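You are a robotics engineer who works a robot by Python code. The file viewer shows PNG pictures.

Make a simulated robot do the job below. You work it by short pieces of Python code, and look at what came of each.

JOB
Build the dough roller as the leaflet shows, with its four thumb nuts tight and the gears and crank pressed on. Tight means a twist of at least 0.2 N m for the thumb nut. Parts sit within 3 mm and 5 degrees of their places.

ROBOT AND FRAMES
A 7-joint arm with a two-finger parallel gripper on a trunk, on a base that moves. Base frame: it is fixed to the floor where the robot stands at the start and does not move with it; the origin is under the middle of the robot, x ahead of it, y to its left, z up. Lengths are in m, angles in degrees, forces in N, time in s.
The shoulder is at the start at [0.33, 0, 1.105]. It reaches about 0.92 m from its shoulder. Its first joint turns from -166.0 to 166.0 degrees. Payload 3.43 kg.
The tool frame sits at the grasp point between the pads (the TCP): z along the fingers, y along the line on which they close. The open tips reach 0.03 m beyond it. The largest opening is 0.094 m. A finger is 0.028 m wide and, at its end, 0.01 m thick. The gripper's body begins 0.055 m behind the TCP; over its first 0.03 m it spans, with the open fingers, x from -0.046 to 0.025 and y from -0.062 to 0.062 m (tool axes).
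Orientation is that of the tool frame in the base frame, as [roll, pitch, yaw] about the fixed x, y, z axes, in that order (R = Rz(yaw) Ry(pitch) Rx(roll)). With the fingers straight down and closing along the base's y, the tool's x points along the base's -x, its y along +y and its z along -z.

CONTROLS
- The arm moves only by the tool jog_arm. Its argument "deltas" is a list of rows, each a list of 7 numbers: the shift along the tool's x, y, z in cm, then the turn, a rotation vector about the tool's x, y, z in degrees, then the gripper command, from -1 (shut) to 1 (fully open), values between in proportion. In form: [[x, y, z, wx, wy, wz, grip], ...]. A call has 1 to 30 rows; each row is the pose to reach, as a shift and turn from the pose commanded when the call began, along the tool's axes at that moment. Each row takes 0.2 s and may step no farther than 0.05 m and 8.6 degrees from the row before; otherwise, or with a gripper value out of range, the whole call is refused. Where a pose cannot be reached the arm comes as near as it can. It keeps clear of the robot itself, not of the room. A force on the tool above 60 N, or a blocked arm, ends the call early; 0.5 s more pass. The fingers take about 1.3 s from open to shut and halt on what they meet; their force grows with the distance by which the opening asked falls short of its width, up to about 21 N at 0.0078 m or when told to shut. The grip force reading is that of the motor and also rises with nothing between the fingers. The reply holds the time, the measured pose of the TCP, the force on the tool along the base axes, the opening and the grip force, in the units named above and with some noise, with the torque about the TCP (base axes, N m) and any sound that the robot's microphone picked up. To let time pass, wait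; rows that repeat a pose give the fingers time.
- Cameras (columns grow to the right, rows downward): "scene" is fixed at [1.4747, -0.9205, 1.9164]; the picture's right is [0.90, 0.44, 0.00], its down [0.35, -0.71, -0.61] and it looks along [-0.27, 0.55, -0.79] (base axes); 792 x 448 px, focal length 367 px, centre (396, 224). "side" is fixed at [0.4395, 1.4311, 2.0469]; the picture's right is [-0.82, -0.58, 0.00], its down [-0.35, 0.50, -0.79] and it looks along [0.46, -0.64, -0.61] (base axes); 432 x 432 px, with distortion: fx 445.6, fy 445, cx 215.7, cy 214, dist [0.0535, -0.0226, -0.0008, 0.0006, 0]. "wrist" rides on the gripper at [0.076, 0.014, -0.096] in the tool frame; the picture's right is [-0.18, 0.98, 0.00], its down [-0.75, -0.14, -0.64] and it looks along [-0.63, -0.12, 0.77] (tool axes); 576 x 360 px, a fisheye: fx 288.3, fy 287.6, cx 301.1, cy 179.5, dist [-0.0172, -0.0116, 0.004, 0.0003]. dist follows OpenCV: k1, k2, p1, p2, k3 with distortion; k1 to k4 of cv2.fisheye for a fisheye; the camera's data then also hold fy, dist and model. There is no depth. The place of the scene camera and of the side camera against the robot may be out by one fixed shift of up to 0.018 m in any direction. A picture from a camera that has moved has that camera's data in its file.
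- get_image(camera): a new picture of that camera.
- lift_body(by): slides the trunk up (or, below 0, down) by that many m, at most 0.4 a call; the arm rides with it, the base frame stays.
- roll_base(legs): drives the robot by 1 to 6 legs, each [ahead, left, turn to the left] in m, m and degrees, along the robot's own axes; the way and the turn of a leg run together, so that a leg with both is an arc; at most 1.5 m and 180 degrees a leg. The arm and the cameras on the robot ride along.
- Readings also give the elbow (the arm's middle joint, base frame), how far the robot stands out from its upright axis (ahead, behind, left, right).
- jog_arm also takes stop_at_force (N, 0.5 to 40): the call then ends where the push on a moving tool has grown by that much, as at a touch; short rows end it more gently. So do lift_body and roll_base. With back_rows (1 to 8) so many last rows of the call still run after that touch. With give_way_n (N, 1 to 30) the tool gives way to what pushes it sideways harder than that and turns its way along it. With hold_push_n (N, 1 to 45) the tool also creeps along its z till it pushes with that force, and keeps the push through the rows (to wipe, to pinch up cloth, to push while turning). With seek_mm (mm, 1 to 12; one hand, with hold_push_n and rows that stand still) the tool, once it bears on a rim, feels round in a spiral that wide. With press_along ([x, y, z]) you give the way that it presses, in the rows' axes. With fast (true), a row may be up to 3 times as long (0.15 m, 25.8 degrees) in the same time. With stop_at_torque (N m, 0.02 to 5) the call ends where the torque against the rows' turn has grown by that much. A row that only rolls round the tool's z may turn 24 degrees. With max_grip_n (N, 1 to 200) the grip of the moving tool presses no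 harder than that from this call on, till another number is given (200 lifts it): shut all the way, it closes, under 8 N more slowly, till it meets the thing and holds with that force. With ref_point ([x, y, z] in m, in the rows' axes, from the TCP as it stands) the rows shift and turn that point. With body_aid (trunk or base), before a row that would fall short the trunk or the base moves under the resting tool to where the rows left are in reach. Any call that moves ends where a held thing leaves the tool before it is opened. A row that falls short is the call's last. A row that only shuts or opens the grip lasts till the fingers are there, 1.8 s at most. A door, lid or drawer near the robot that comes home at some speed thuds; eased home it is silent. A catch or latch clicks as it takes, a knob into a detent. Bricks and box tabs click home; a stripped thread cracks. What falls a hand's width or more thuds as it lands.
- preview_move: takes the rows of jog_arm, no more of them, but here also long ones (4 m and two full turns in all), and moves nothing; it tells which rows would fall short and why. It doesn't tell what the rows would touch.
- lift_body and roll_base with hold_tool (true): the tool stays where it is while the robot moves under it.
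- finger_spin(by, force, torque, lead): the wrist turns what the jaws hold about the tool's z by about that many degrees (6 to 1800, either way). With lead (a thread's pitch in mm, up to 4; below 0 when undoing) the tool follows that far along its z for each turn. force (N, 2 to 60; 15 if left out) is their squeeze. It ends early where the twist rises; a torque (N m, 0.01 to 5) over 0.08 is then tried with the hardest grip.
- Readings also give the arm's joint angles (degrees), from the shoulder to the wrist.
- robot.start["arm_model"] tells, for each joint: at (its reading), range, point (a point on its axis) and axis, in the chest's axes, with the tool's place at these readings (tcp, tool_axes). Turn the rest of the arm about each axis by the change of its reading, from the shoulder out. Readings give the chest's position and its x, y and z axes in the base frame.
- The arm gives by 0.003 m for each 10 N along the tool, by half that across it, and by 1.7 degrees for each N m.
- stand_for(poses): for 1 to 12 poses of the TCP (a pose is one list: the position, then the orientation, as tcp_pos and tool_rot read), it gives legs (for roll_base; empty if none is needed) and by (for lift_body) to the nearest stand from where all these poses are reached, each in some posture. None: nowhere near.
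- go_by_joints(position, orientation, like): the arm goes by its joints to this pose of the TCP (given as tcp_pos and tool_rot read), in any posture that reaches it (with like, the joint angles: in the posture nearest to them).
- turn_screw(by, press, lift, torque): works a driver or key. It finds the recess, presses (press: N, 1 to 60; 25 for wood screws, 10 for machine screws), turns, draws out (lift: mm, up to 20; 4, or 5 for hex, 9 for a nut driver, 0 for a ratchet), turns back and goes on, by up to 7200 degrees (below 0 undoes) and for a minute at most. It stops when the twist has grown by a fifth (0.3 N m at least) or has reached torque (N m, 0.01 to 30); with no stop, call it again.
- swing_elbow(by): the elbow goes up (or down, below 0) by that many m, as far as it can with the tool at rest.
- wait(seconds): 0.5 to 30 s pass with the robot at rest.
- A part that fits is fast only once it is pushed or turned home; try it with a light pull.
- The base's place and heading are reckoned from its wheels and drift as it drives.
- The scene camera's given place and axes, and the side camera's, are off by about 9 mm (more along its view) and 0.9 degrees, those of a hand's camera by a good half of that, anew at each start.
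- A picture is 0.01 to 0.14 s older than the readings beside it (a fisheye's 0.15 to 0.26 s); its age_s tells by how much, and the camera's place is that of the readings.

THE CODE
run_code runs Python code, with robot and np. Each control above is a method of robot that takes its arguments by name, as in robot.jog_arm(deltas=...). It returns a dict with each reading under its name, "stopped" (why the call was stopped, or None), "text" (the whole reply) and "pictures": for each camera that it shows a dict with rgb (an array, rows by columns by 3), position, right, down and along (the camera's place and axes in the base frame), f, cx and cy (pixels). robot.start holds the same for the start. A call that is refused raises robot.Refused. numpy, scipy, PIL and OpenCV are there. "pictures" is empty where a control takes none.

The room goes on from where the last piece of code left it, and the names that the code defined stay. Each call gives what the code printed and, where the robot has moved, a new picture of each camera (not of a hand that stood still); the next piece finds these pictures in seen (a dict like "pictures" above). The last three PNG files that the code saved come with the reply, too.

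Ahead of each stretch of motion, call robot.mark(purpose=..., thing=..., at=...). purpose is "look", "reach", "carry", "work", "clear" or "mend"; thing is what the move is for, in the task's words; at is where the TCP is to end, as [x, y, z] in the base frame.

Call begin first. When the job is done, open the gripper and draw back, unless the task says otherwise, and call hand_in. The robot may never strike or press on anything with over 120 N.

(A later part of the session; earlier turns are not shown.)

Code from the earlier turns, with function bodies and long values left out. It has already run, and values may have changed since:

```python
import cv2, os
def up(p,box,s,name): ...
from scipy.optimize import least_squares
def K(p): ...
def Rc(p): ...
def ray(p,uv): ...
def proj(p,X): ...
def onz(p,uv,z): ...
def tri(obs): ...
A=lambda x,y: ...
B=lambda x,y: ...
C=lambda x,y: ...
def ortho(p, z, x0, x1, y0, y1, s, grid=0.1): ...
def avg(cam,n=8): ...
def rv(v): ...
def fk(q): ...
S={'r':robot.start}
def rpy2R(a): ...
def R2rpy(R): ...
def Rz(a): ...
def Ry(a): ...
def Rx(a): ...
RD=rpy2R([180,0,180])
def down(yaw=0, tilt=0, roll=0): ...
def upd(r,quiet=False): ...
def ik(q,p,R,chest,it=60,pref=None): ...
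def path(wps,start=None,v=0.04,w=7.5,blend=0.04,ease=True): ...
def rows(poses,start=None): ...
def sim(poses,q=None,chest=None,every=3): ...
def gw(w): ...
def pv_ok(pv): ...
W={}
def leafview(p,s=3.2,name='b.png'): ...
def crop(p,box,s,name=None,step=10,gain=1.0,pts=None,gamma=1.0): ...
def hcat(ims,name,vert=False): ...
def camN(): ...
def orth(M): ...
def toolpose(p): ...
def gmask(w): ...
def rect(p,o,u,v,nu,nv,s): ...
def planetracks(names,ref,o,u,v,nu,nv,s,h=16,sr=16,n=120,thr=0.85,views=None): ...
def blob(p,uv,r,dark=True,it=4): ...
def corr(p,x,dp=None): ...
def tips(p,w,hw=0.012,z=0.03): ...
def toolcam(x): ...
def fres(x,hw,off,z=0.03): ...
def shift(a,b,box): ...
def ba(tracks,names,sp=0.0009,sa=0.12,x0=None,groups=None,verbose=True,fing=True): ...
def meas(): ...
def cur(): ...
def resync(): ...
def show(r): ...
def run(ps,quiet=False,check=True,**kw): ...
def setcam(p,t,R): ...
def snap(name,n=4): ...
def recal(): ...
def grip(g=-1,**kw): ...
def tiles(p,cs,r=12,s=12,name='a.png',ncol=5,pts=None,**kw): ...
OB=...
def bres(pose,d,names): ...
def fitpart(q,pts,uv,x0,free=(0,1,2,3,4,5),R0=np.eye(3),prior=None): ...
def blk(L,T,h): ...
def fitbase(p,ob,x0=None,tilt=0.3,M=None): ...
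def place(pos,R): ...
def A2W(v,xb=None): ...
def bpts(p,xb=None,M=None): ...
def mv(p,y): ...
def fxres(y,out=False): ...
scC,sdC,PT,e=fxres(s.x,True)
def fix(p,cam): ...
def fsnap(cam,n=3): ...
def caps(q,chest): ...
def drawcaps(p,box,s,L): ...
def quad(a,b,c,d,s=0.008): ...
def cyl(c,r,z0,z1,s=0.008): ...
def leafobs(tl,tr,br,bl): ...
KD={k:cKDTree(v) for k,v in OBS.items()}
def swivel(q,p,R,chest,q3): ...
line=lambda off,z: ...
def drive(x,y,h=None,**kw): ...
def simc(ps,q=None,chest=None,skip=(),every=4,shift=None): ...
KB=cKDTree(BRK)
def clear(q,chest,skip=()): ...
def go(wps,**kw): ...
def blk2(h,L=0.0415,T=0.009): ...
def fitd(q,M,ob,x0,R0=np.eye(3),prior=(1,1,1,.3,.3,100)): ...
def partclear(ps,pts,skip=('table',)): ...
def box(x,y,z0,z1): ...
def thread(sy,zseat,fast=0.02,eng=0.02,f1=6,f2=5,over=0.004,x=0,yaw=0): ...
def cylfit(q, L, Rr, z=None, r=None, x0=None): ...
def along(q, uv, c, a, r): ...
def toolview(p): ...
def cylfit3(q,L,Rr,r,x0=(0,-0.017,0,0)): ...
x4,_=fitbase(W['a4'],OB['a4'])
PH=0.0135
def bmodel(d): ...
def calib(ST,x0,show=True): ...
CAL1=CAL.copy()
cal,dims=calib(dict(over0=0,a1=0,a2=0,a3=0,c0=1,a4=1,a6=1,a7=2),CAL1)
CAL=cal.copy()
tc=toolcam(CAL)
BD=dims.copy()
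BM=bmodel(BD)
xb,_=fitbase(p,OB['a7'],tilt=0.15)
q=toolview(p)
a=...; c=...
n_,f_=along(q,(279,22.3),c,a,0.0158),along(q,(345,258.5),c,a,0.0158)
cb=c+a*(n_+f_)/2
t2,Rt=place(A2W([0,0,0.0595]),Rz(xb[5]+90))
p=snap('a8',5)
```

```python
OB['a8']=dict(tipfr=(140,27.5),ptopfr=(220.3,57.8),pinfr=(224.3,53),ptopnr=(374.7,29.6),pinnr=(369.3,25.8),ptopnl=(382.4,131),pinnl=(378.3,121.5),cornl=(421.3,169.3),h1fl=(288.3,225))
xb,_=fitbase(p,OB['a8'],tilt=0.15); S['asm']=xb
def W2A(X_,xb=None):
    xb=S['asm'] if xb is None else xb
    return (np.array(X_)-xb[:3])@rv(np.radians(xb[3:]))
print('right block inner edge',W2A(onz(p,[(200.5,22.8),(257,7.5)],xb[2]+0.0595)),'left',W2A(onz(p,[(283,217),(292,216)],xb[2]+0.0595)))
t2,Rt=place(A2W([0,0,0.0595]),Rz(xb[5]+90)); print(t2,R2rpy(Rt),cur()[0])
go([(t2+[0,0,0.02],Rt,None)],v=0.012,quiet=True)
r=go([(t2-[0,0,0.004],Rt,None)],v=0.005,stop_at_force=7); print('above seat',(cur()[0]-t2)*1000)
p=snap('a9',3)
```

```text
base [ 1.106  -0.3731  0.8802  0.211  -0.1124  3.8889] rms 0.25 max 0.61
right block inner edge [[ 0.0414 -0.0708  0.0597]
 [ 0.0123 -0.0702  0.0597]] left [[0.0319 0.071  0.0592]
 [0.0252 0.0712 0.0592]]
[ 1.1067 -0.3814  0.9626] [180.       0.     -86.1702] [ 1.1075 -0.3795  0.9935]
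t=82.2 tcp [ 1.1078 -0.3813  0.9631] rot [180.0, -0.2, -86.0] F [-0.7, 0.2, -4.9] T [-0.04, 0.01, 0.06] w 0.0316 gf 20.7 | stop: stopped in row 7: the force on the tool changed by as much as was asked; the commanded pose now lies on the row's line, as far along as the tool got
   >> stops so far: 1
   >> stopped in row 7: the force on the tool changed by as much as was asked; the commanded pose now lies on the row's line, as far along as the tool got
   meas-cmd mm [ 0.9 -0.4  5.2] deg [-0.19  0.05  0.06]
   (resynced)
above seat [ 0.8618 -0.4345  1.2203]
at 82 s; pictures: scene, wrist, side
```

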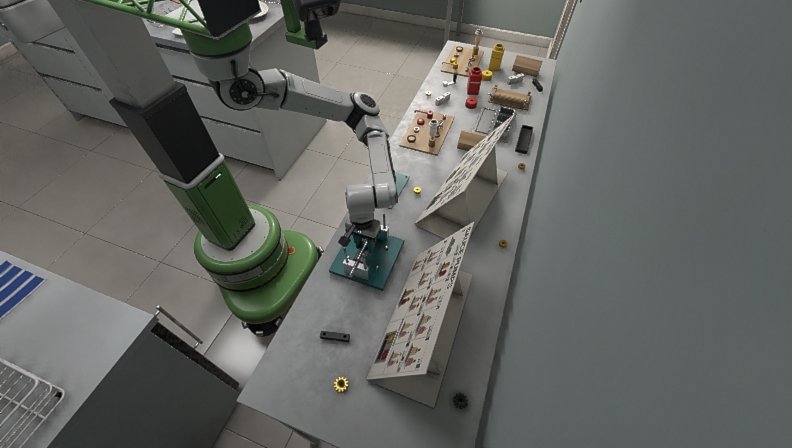

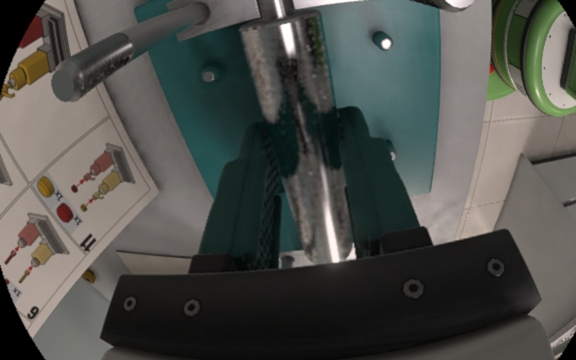

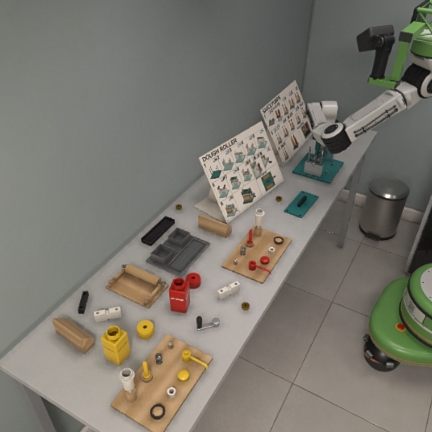

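```python
xw,_=fitbase(W['a2'],OB['a2'],x0=S['asm0'],tilt=0.15); S['asm0']=xw
def setT(pw,po,dyaw): S['T']=(np.array(pw,float),np.array(po,float),dyaw)
def w2o(X_):
    pw,po,a=S['T']; X_=np.array(X_,float); o=(X_-pw)@Rz(a).T+po; o[...,2]=X_[...,2]; return o
def o2w(X_):
    pw,po,a=S['T']; X_=np.array(X_,float); o=(X_-po)@Rz(a)+pw; o[...,2]=X_[...,2]; return o
def Tasm(): setT(S['asm0'][:3],S['asm'][:3],S['asm'][5]-S['asm0'][5])
Tasm(); print(S['T'],S['r']['robot x, y, heading'])
def clear(q,chest,skip=()):
    out=[]
    for nm,a,b,r in caps(q,chest):
        X_=a+(b-a)*np.linspace(0,1,14)[:,None]
        for k,T in KD.items():
            if k not in skip: out.append((round(float(T.query(o2w(X_))[0].min()-r),3),nm,k))
        out.append((round(float(KB.query((X_-chest)@Rz(S['r']['robot x, y, heading'][2]))[0].min()-(0.055 if nm=='upper' else r+0.02)),3),nm,'bracket'))
    return sorted(out)[:3]
_fk=fk
def fk(q):
    t,R,pts,ax=_fk(q); H=Rz(S['r']['robot x, y, heading'][2]); return H@t,H@R,pts@H.T,ax@H.T
def drivew(x,y,**kw):
    o=w2o([x,y,0]); return drive(o[0],o[1],h=S['T'][2] if abs(S['r']['robot x, y, heading'][2]-S['T'][2])>1.5 else None,**kw)
def basew(): return o2w(np.r_[S['r']['robot x, y, heading'][:2],0])
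def pre(pw,bw):
    # where the tool must be now so that it is at world point pw once the base stands at world bw
    return w2o(np.array(pw)-np.r_[bw,0]+basew())
robot.mark(purpose='clear',thing='steel roller',at=list(cur()[0]+[0,0,0.1]))
grip(gw(0.046),quiet=True); t,R=cur()
w1=(PT['w1a']+PT['w1b'])/2
robot.mark(purpose='reach',thing='first white middle block',at=list(w2o(w1)+[0,0,0.019]))
go([(t+[0,0,0.11],None,None),(pre([w1[0],w1[1],1.05],(0.42,0.15)),down(69.2+S['T'][2]),gw(0.04))],v=0.045,blend=0.02)
drivew(0.42,0.15)
r=upd(robot.wait(seconds=0.5),True)
p=snap('w1h',6)
crop(p,(240,10,370,140),7,'a.png',pts=proj(p,w2o([PT['w1a'],PT['w1b']])));
```

```text
base [ 1.1092 -0.3629  0.8802  0.0924  0.0642  4.8956] rms 0.11 max 0.20
(array([ 1.1092, -0.3629,  0.8802]), array([ 1.106 , -0.3731,  0.8802]), np.float64(-1.0066429728437138)) [0.4258, -0.3268, -1.5]
t=86.4 tcp [1.0262 0.0679 1.0516] rot [179.8, 0.1, -111.9] F [0.2, 0.5, -0.1] T [-0.02, -0.02, 0.0] w 0.0408 gf 0.1 | stop: None
   >> stops so far: 1
   meas-cmd mm [-2.2 -1.2  1.6] deg [ 0.16  0.14 -0.12]
t=90.2 tcp [1.0282 0.5368 1.051 ] rot [179.9, 0.3, -112.1] F [0.4, 0.5, -0.7] T [-0.02, 0.0, 0.02] w 0.0408 gf 0.1 | stop: None
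   >> stops so far: 1
at 91 s; pictures: scene, wrist, side, a.png
```

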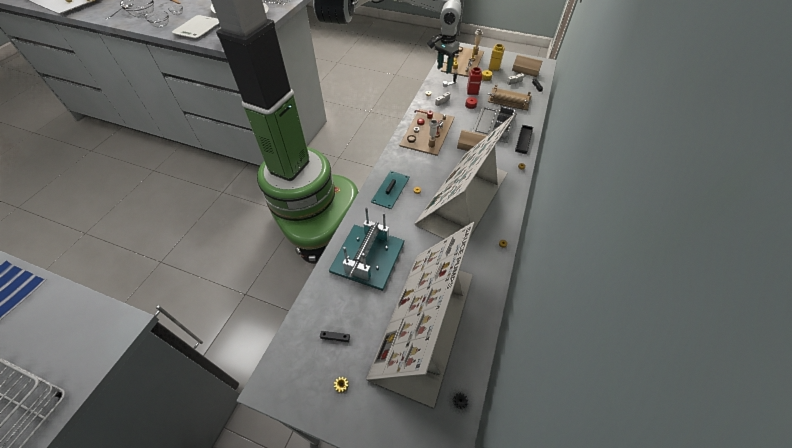

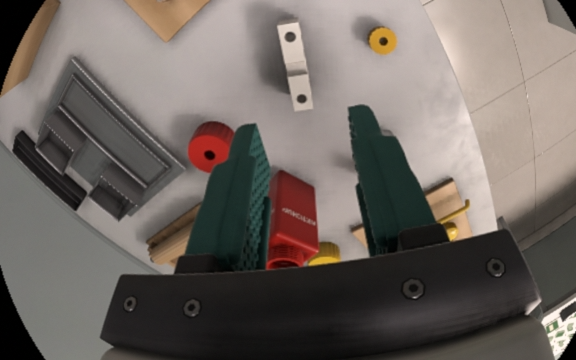

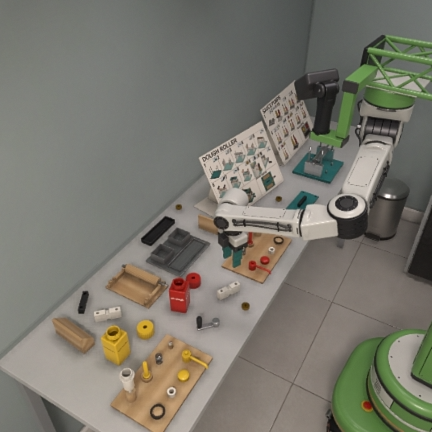

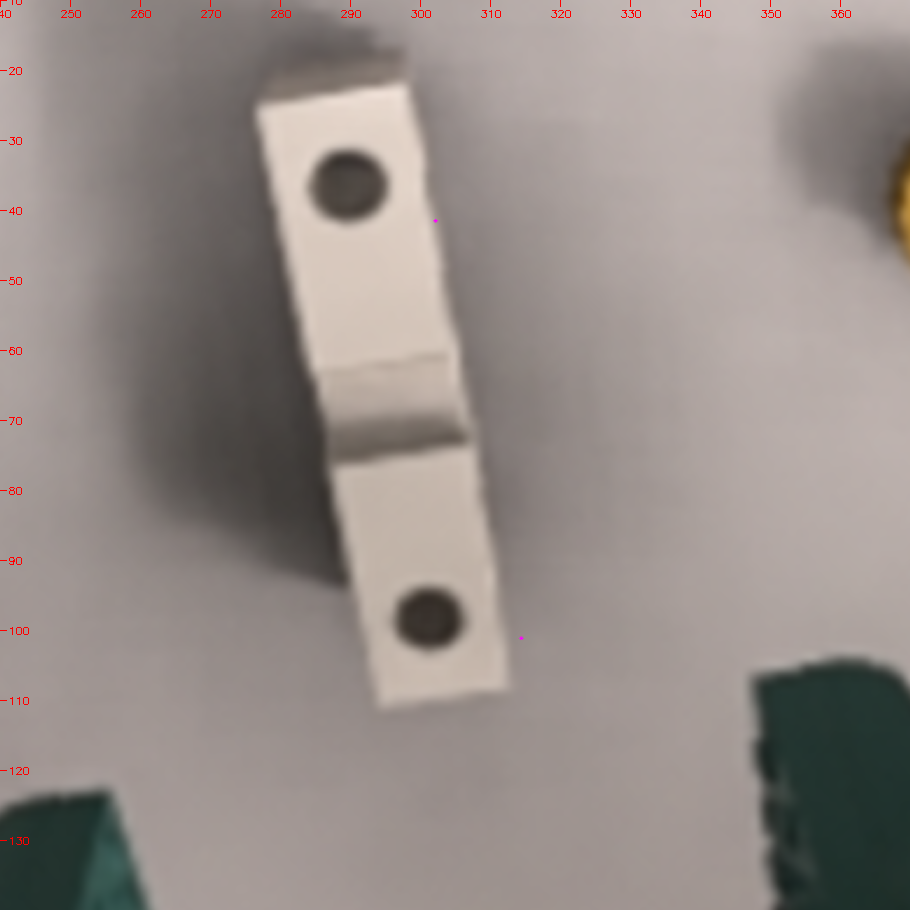

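```python
ob=dict(hn=blob(p,(289.7,36.5),7),hf=blob(p,(301.3,98.2),6.5),nr=(276.6,24.8),nl=(298.4,21.8),fr=(294,111.2),fl=(313,108.3))
xx,R=fitd(p,blk2(0.033),ob,list(w2o(w1))+[0,0,68],prior=(1,1,0.004,.15,.15,100))
zt=xx[2]; print(zt)
g=xx[:3]+[0,0,0.019]; Rg=down(xx[5])
setT(w1,xx[:3],S['T'][2])
go([(g+[0,0,0.05],Rg,None),(g,Rg,None)],v=0.035,blend=0.03); grip(-1)
p=snap('w1g',3)
crop(p,(250,20,350,230),4.5,'a.png');
```

```text
fit [ 1.0358  0.5377  0.8969  0.0028  0.0013 66.2398] rms 0.23 [ 0.1 -0.4  0.1  0.3  0.   0.5 -0.1 -0.2 -0.1 -0.2 -0.1 -0.1]
0.8969121246261357
t=93.2 tcp [1.0366 0.5375 0.9157] rot [179.7, -0.1, -113.5] F [-0.7, 0.9, 0.5] T [0.03, 0.0, -0.01] w 0.0408 gf 0.0 | stop: None
   >> stops so far: 1
   meas-cmd mm [ 1.2 -0.6  0. ] deg [0.07 0.25 0.22]
t=94.2 tcp [1.0369 0.5378 0.9158] rot [179.7, -0.1, -113.5] F [0.7, -0.7, -0.1] T [0.01, -0.01, 0.0] w 0.0173 gf 21.2 | stop: None
   >> mean force: [-0.01, 0.1, 0.14]
   >> stops so far: 1
   meas-cmd mm [ 1.5 -0.3  0.1] deg [0.07 0.25 0.22]
at 94 s; pictures: scene, wrist, side, a.png
```

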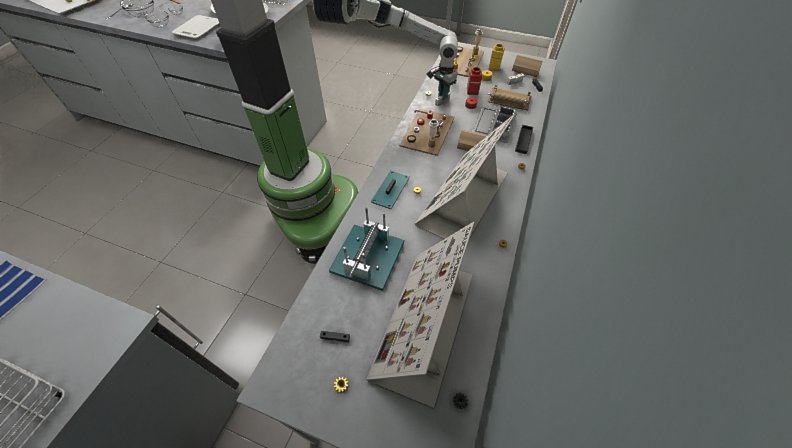

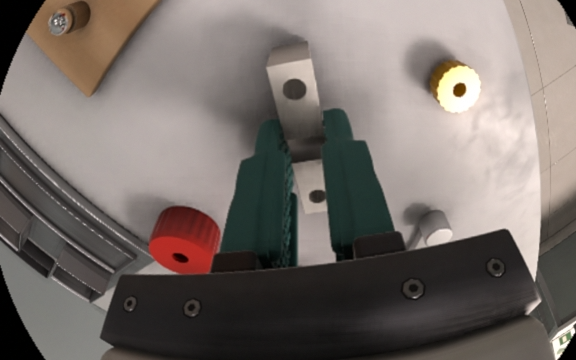

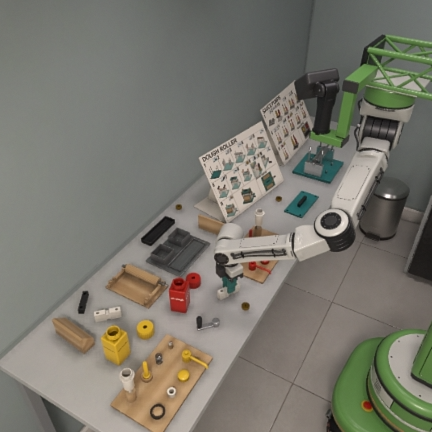

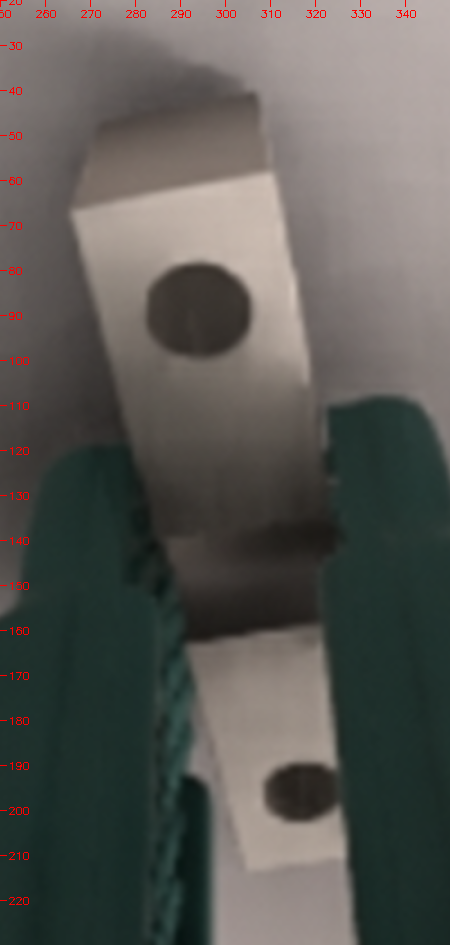

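```python
def A2Ww(v): return A2W(v,S['asm0'])
def predasm():
    x=S['asm0'].copy(); x[:3]=w2o(x[:3]); x[5]+=S['T'][2]; x[3:5]=0; S['asm']=x
s=least_squares(lambda h:fitpart(tc,[blk2(h[0])[k] for k in('hn','hf','nr','nl','fr','bnr','bnl')],[(294.1,88.9),(317,195.7),(265.6,66.8),(310.6,58),(305,213.3),(271.8,46.8),(307.3,40.3)],[0,0,0.019,0,0,0],R0=RD,prior=(1,1,1,.3,.3,2))[2],[0.033],diff_step=1e-3); print(s.x)
HW=float(s.x[0])
xx,Rh=fitd(tc,blk2(HW),dict(hn=(294.1,88.9),hf=(317,195.7),nr=(265.6,66.8),nl=(310.6,58),fr=(305,213.3),bnr=(271.8,46.8),bnl=(307.3,40.3)),[0,0,0.019,0,0,0],R0=RD,prior=(1,1,1,.3,.3,2))
S['held']=(xx[:3]+Rh@[0,0,-HW],Rh)
tw=A2Ww([0,0.08,0.1355])+[0,0,0.02+0.053]
robot.mark(purpose='carry',thing='first white middle block',at=list(w2o(A2Ww([0,0.08,0.0595+0.053]))))
t,R=cur()
go([(t+[0,0,0.14],None,None),(pre(tw,(0.42,-0.17)),down(4.9+S['T'][2]),None)],v=0.045,blend=0.08)
drivew(0.42,-0.17)
r=upd(robot.wait(seconds=0.5),True)
p=snap('a10',6); predasm()
crop(p,(60,0,380,200),5,'a.png',step=20,pts=list(bpts(p).values()));
```

```text
[0.0346]
fit [ 0.0004  0.0003  0.0206  0.4383 -0.2124 -0.1232] rms 0.29 [-0.2 -0.3  0.5  0.1 -0.3  0.3  0.2  0.1 -0.5 -0.2  0.1  0.2  0.2 -0.3]
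t=98.1 tcp [1.1037 0.0167 1.0894] rot [-179.8, -0.1, -176.2] F [0.8, 0.3, -1.0] T [0.0, 0.04, -0.01] w 0.0173 gf 21.2 | stop: None
   >> stops so far: 1
   meas-cmd mm [0.8 0.2 0.5] deg [-0.19  0.11 -0.09]
t=100.3 tcp [ 1.1076 -0.3076  1.0884] rot [-179.8, 0.0, -176.5] F [1.4, -0.2, -0.4] T [0.0, 0.0, 0.0] w 0.0173 gf 20.6 | stop: None
   >> stops so far: 1
at 101 s; pictures: scene, wrist, side, a.png
```

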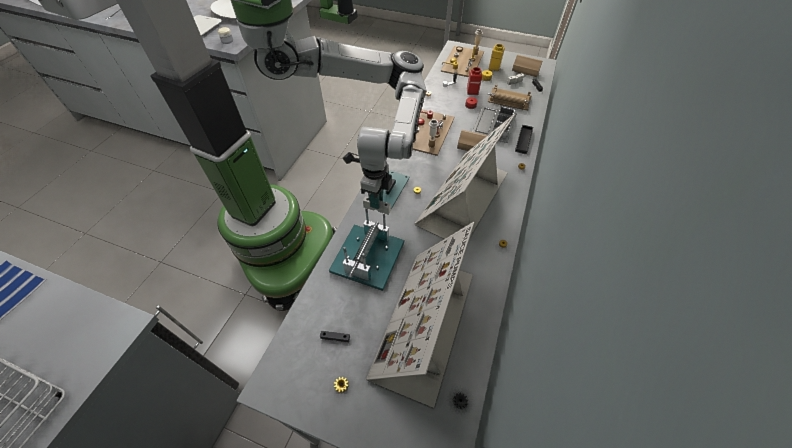

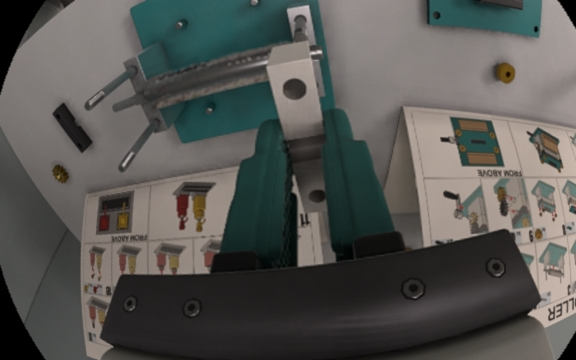

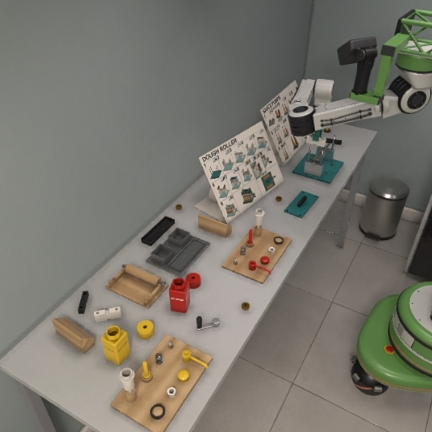

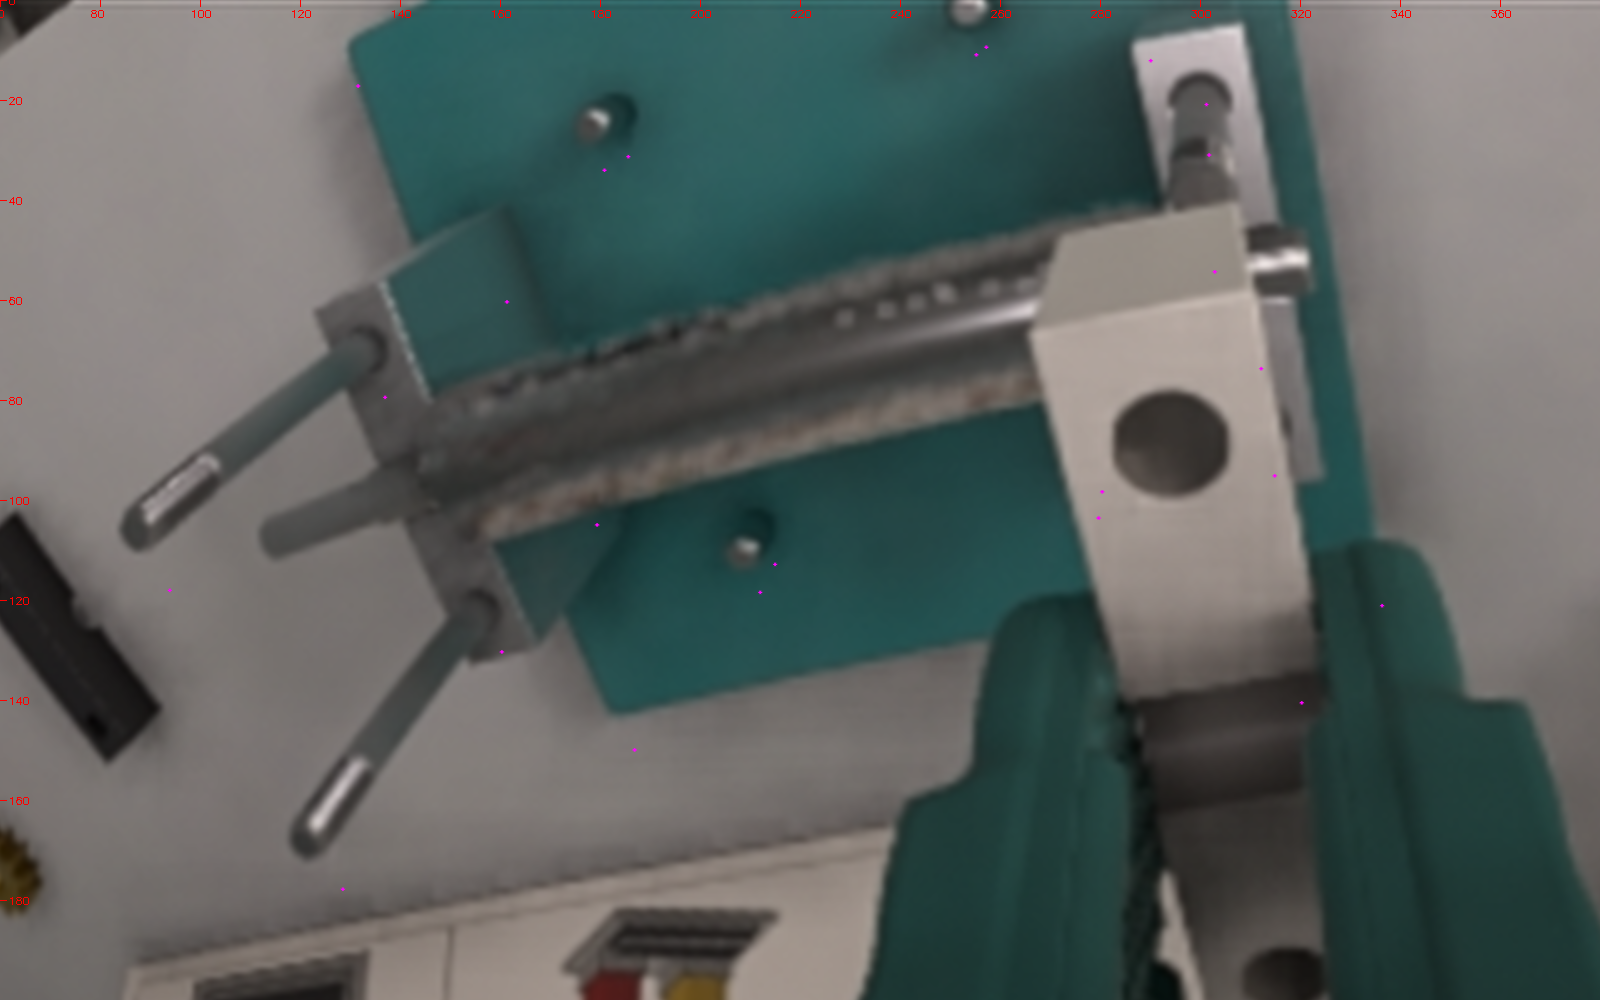

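```python
OB['a10']=dict(tipnr=(87.4,106.2),tipfr=(121.4,168),cornr=(129.3,9),corfr=(182.3,143),ptopnr=(178.5,24.8),pinnr=(183.2,22.6),ptopfr=(208.7,110.3),pinfr=(211.3,105.3),h1nl=(299.8,20.3),h1nr=(133,70),h1fr=(155.5,122))
xb,_=fitbase(p,OB['a10'],tilt=0.15); S['asm']=xb; Tasm()
def track(pa,pb,Xa,Xb,uva,h=7,sr=7,s=0.5):
    # follow the point seen at uva in pa (3D place Xa there) into pb, where it is expected at Xb
    ga=cv2.cvtColor(pa['rgb'],cv2.COLOR_RGB2GRAY).astype(np.float32);gb=cv2.cvtColor(pb['rgb'],cv2.COLOR_RGB2GRAY).astype(np.float32)
    Xa=onz(pa,uva,Xa[2]); u0=proj(pb,Xb)
    n=int(h/s);m=int((h+sr)/s)
    U,V=np.meshgrid(np.arange(-n,n+1)*s,np.arange(-n,n+1)*s)
    Y=onz(pb,np.c_[U.ravel(),V.ravel()]+u0,Xb[2])-Xb+Xa
    ua=proj(pa,Y).reshape(U.shape+(2,)).astype(np.float32)
    T=cv2.remap(ga,ua[...,0],ua[...,1],cv2.INTER_CUBIC,borderMode=cv2.BORDER_REPLICATE)
    U,V=np.meshgrid(np.arange(-m,m+1)*s+u0[0],np.arange(-m,m+1)*s+u0[1])
    I=cv2.remap(gb,U.astype(np.float32),V.astype(np.float32),cv2.INTER_CUBIC,borderMode=cv2.BORDER_REPLICATE)
    c=cv2.matchTemplate(I,T,cv2.TM_CCOEFF_NORMED); j,i=np.unravel_index(c.argmax(),c.shape); k=m-n
    if min(i,j)==0 or max(i,j)==2*k: return u0,0
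    dx=.5*(c[j,i-1]-c[j,i+1])/(c[j,i-1]-2*c[j,i]+c[j,i+1]);dy=.5*(c[j-1,i]-c[j+1,i])/(c[j-1,i]-2*c[j,i]+c[j+1,i])
    return u0+np.array([i+dx-k,j+dy-k])*s,c[j,i]
XB={}
def retrack(a,b,thr=0.8,sr=7,skip=('pin',)):
    xa=XB[a]; ob={}; m=gmask(W[b]['w'])
    for k,uv in OB[a].items():
        if k.startswith(skip): continue
        u,c=track(W[a],W[b],A2W(BM[k],xa),A2W(BM[k]),uv,sr=sr)
        if c>thr and 3<u[0]<572 and 3<u[1]<350 and not m[int(u[1]),int(u[0])]: ob[k]=tuple(u.round(2))
    OB[b]=ob; print({k:tuple(float(x) for x in v) for k,v in ob.items()})
    xb,_=fitbase(W[b],ob,tilt=0.15); S['asm']=xb; XB[b]=xb; Tasm(); return xb
XB['a10']=xb
def hover(sy,dz=0.005,x=0,yaw=0):
    t1,Rt=place(A2W([x,sy,0.1355])+[0,0,dz],Rz(S['asm'][5]+yaw)); t=cur()[0]
    go([(np.r_[t1[:2],max(t1[2]+0.003,(t[2]+t1[2])/2)],Rt,None),(t1,Rt,None)],v=0.015,blend=0.01,hold=2,quiet=True)
hover(0.08)
p=snap('a11',6); retrack('a10','a11')
crop(p,(60,0,380,200),4,'a.png',step=20,pts=list(bpts(p).values()));
print(place(A2W([0,0.08,0.1405]),Rz(S['asm'][5]))[0]-cur()[0])
```

```text
base [ 1.1031 -0.3831  0.8806  0.066  -0.018   3.3062] rms 0.28 max 0.54
{'tipfr': (114.82, 188.23), 'cornr': (120.65, 20.45), 'corfr': (177.61, 156.17), 'ptopnr': (170.54, 37.53), 'ptopfr': (202.55, 124.33), 'h1nl': (294.38, 34.57), 'h1nr': (124.66, 85.79), 'h1fr': (148.98, 138.22)}
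base [ 1.1025 -0.3837  0.8803  0.0756 -0.051   3.0104] rms 0.31 max 0.53
[-0.0003 -0.0006 -0.0003]
at 103 s; pictures: scene, wrist, side, a.png
```

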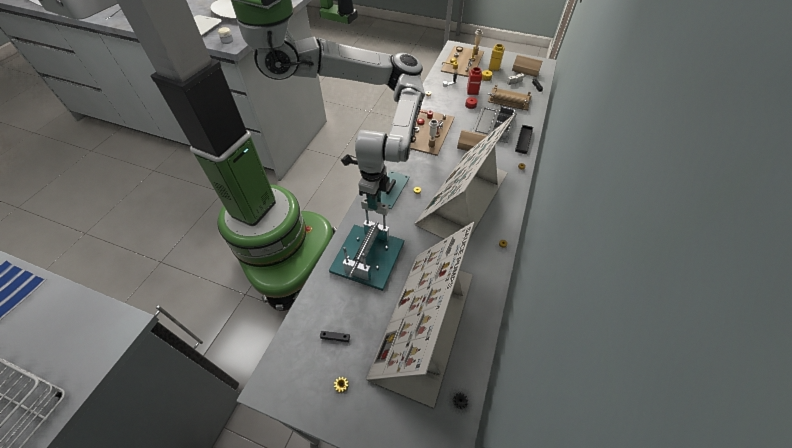

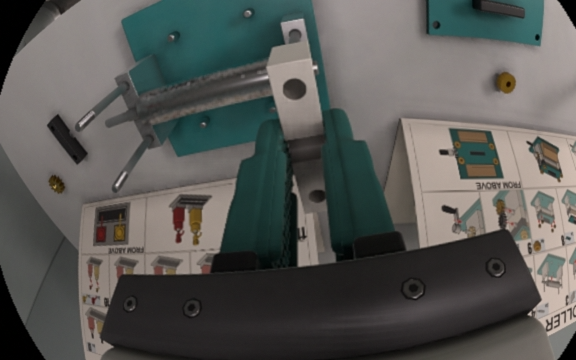

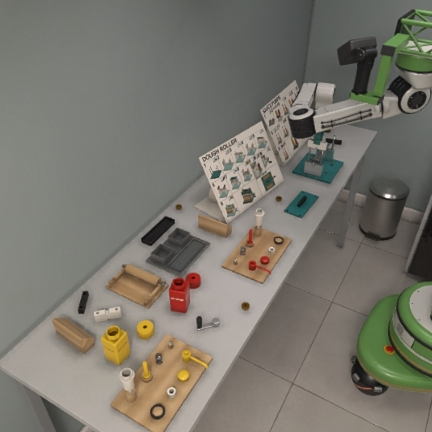

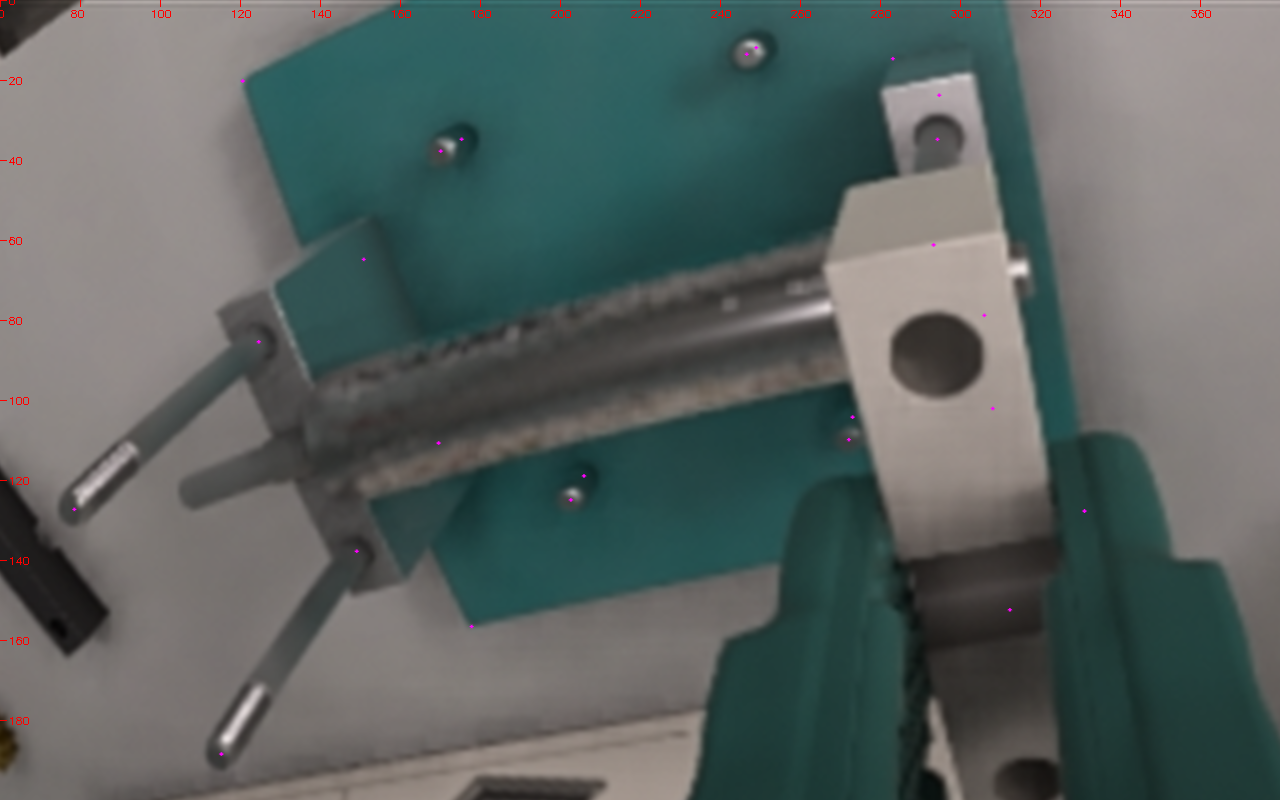

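```python
def slide(sy,zseat,f=6,over=0.004,x=0,yaw=0):
    xb=S['asm']; tip=A2W([x,sy,0.1355]); foot=A2W([x,sy,zseat]); Rp=Rz(xb[5]+yaw)
    t1,Rt=place(tip+[0,0,0.002],Rp); t2,_=place(np.r_[(tip[:2]+foot[:2])/2,foot[2]],Rp)
    r=go([(t1,Rt,None),(t2-[0,0,over],Rt,None)],v=0.005,blend=0,stop_at_force=f); d=(cur()[0]-t2)*1000; print('from seat mm',d.round(1))
    return d[2]
dz=slide(0.08,0.0595)
p=snap('a12',3)
crop(p,(100,0,400,230),3.5,'a.png',step=20,pts=list(bpts(p).values()));
```

```text
t=104.8 tcp [ 1.1    -0.3043  1.0519] rot [179.7, -0.4, -177.1] F [0.5, -0.2, 0.5] T [0.02, -0.01, 0.02] w 0.0173 gf 21.4 | stop: stopped in row 7: the force on the tool changed by as much as was asked; the commanded pose now lies on the row's line, as far along as the tool got
   >> stops so far: 1
   >> stopped in row 7: the force on the tool changed by as much as was asked; the commanded pose now lies on the row's line, as far along as the tool got
   meas-cmd mm [ 0.5 -0.7 60.7] deg [-0.1   0.13  0.01]
   (resynced)
from seat mm [ 0.5 -0.7 56.7]
at 105 s; pictures: scene, wrist, side, a.png
```

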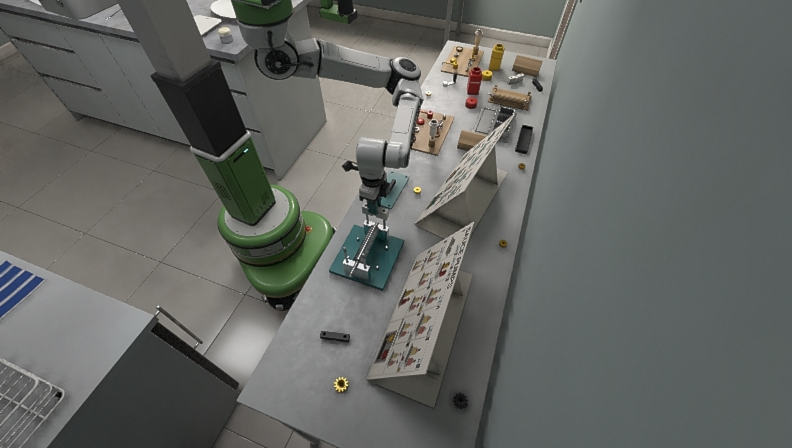

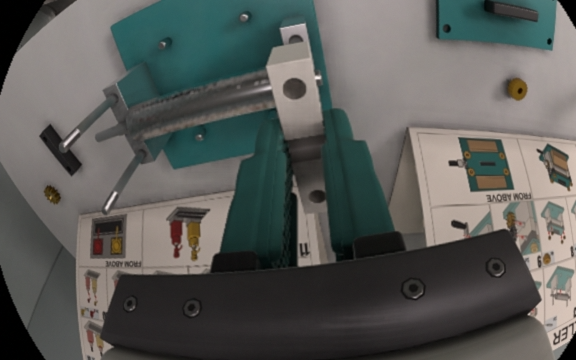

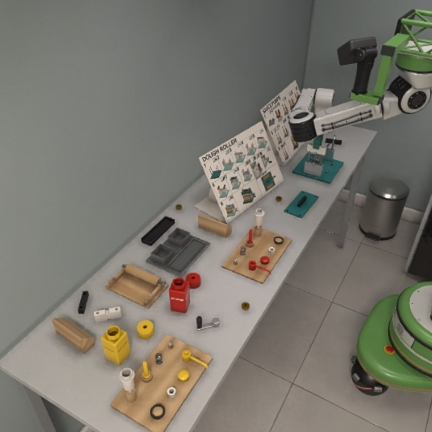

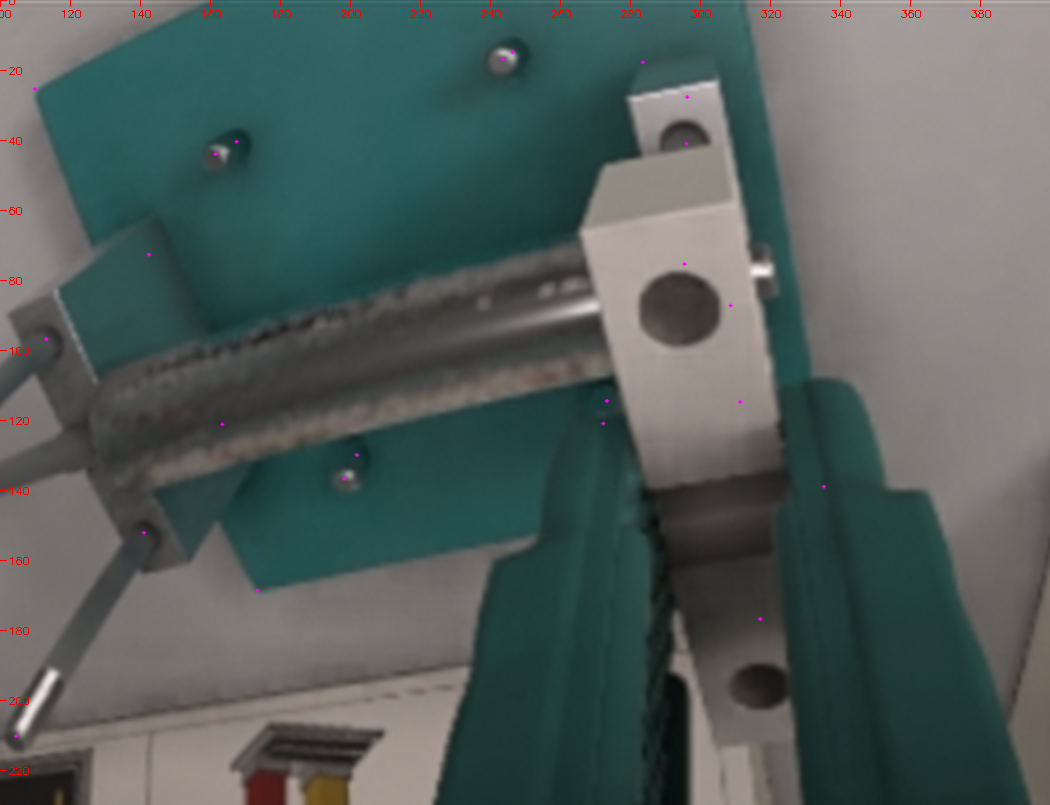

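```python
retrack('a11','a12')
def slide2(sy,zseat,f=10,over=0.004,x=0,yaw=0,**kw):
    xb=S['asm']; tip=A2W([x,sy,0.1355]); foot=A2W([x,sy,zseat]); Rp=Rz(xb[5]+yaw)
    t2,Rt=place(np.r_[(tip[:2]+foot[:2])/2,foot[2]],Rp); t=cur()[0]; print('corr',(t2-t)[:2]*1000)
    r=go([(np.r_[t2[:2],t[2]-0.003],Rt,None),(t2-[0,0,over],Rt,None)],v=0.005,blend=0,stop_at_force=f,**kw); d=(cur()[0]-t2)*1000; print('from seat mm',d.round(1))
    return d[2]
dz=slide2(0.08,0.0595)
p=snap('a13',3)
```

```text
{'tipfr': (104.7, 210.45), 'cornr': (109.89, 26.67), 'corfr': (173.53, 168.51), 'ptopnr': (161.66, 44.55), 'ptopfr': (198.71, 136.76), 'h1nr': (113.41, 98.24), 'h1fr': (141.35, 153.22)}
base [ 1.1034 -0.3843  0.8796  0.1281  0.0218  3.1815] rms 0.34 max 0.59
corr [0.268  0.0263]
t=105.8 tcp [ 1.098  -0.305   1.0515] rot [179.3, -0.5, -176.9] F [-2.8, 0.4, 1.5] T [0.0, 0.09, 0.03] w 0.0173 gf 21.3 | stop: stopped in row 3: the force on the tool changed by as much as was asked; the commanded pose now lies on the row's line, as far along as the tool got
   >> stops so far: 1
   >> stopped in row 3: the force on the tool changed by as much as was asked; the commanded pose now lies on the row's line, as far along as the tool got
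   meas-cmd mm [-1.7 -0.1 60.6] deg [ 0.17  0.34 -0.02]
   (resynced)
from seat mm [-1.7 -0.1 56.6]
at 106 s; pictures: scene, wrist, side
```

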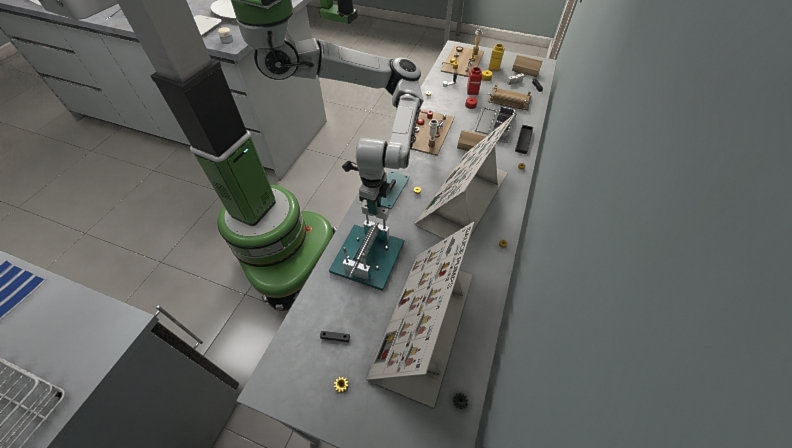

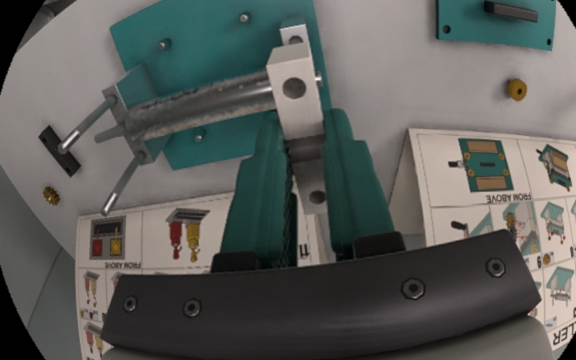

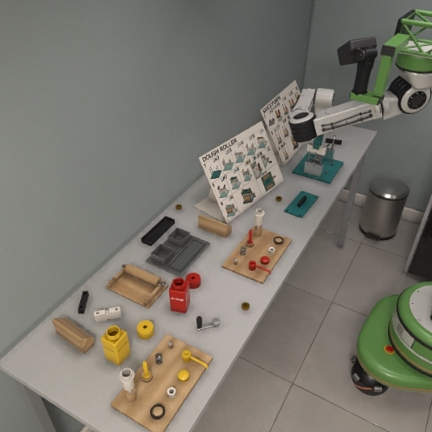

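```python
retrack('a11','a13')
hcat([crop(W['a13'],(260,15,330,110),9,gamma=.8,step=5),crop(W['a13'],(295,175,335,220),9,gamma=.7,step=5),crop(W['a6'],(265,140,325,255),7,step=5)],'a.png');
```

```text
{'tipfr': (103.93, 212.15), 'cornr': (109.05, 27.36), 'corfr': (172.69, 169.74), 'ptopnr': (160.8, 45.47), 'ptopfr': (198.28, 137.86), 'h1nr': (112.75, 99.29), 'h1fr': (140.75, 154.55)}
base [ 1.102  -0.384   0.8797  0.1358  0.0737  3.2653] rms 0.38 max 0.62
at 106 s; pictures: a.png
```

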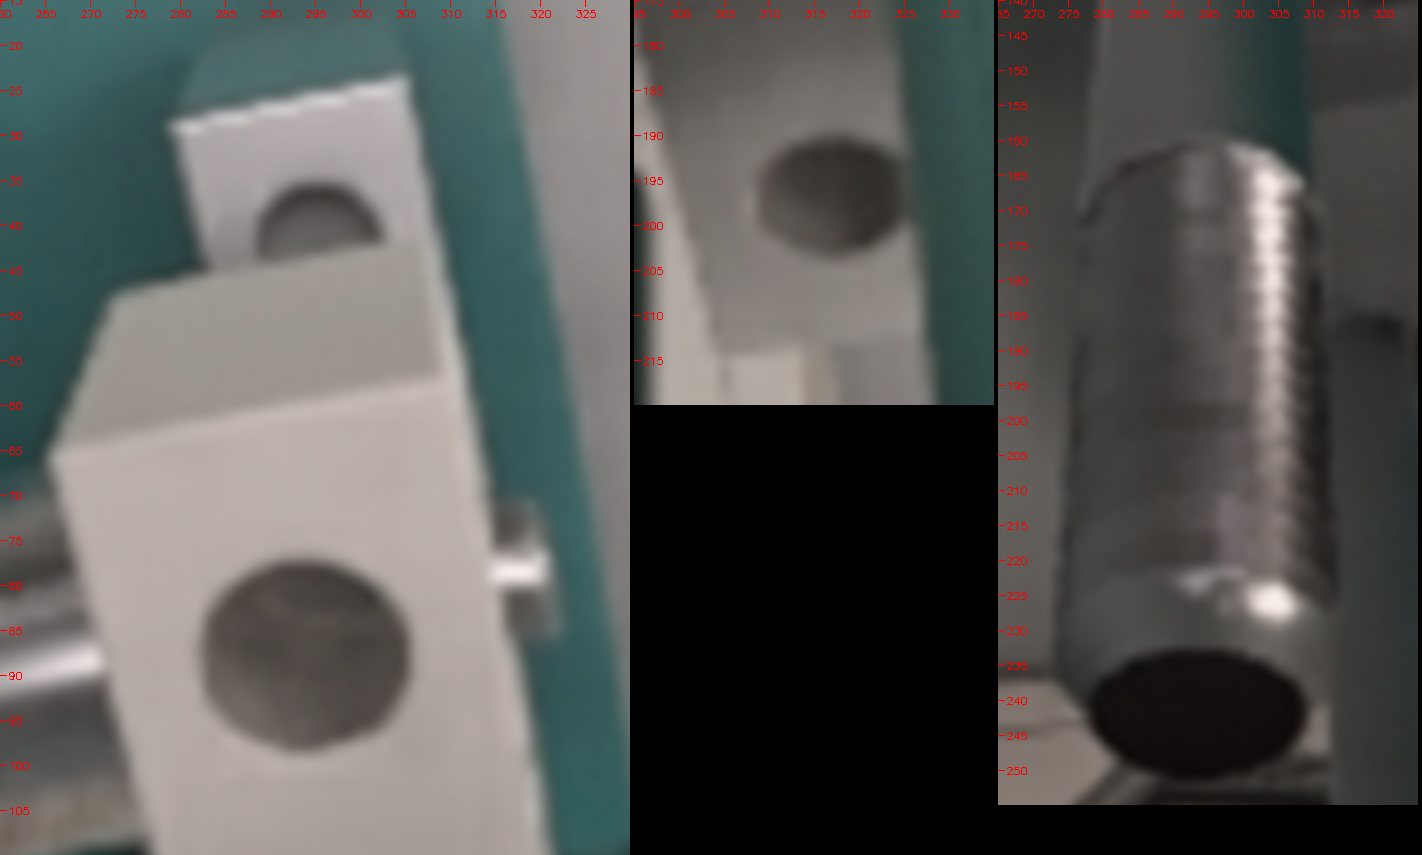

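```python
t,R=cur(); t_before=t.copy()
r=run([(t,R,-1)]*5,check=False,hold_push_n=6,seek_mm=2)
print((cur()[0]-t_before)*1000)
t2,Rt=place(A2W([0,0.08,0.0595]),Rz(S['asm'][5])); print('from seat',(cur()[0]-t2)*1000)
p=snap('a14',3)
```

```text
t=114.3 tcp [ 1.0981 -0.3042  0.9929] rot [-179.6, 0.9, -177.6] F [-0.5, -0.8, 0.1] T [0.01, 0.11, 0.0] w 0.0173 gf 20.6 | stop: stopped in row 5: it sank and bears again, or is held from two sides; the commanded pose is now the measured one
   >> mean force: [-0.87, 0.3, 0.57]
   >> the tool went since the first touch: [-0.0005, 0.0014, -0.0572]
   >> stops so far: 1
   >> stopped in row 5: it sank and bears again, or is held from two sides; the commanded pose is now the measured one
   meas-cmd mm [  0.8   1.2 -57.8] deg [-0.91 -1.43 -0.61]
   (resynced)
[  0.7853   1.1953 -57.7822]
from seat [ 0.5425  0.6152 -1.3522]
at 114 s; pictures: scene, wrist, side
```

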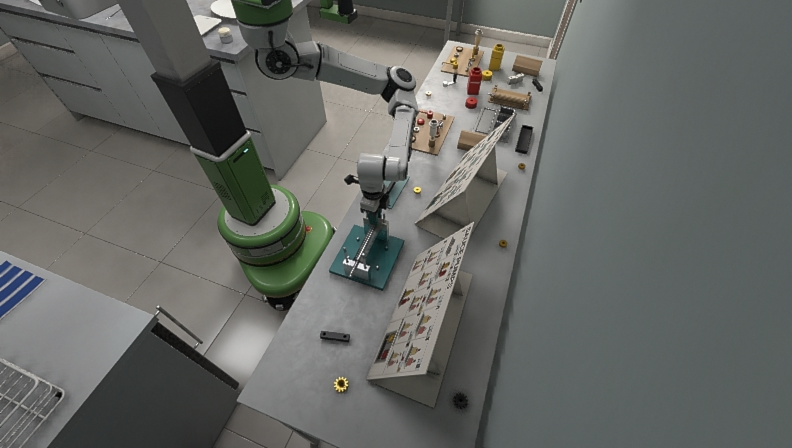

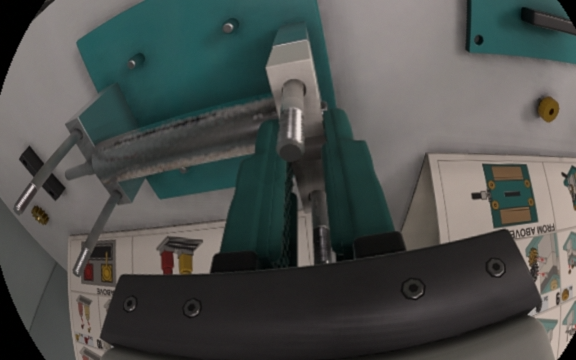

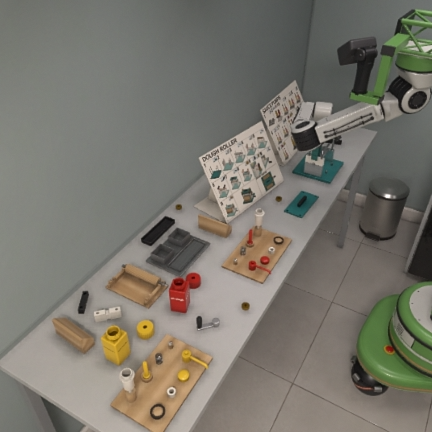

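```python
def fetch(thing,pw,yaw,bw,open_w,zh=1.05,rise=0.085,at=None,rel=0.04,via=()):
    t,R=cur()
    robot.mark(purpose='clear',thing=S.get('last','part'),at=list(t+[0,0,rise]))
    if rel: grip(gw(rel),quiet=True)
    robot.mark(purpose='reach',thing=thing,at=list(w2o(pw)+[0,0,0.019]))
    ps=path([(t+[0,0,rise],None,None)]+list(via)+[(pre([pw[0],pw[1],zh],bw),down(yaw+S['T'][2]),gw(open_w))],v=0.045,w=8,blend=0.02)
    r=run(ps)
    if r['stopped']: raise RuntimeError(r['stopped'])
    drivew(*bw); upd(robot.wait(seconds=0.5),True); S['last']=thing
S['last']='first white middle block'
w2=(PT['w2a']+PT['w2b'])/2
fetch('second white middle block',w2,49.5,(0.5,0.55),0.04,zh=1.055)
p=snap('w2h',6)
crop(p,(240,0,370,130),7,'a.png',pts=proj(p,w2o([PT['w2a'],PT['w2b']])));
```

```text
t=118.3 tcp [1.2185 0.1216 1.056 ] rot [-180.0, -0.1, -132.2] F [-0.6, -0.2, 0.5] T [-0.02, -0.01, 0.0] w 0.0398 gf 0.0 | stop: None
   >> stops so far: 1
   meas-cmd mm [-0.8  0.1  1.4] deg [-0.11  0.13 -0.12]
t=123.0 tcp [1.3134 0.819  1.0554] rot [180.0, 0.0, -132.8] F [0.3, 0.6, 0.1] T [-0.02, -0.04, 0.0] w 0.0398 gf 0.1 | stop: None
   >> stops so far: 1
at 124 s; pictures: scene, wrist, side, a.png
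```

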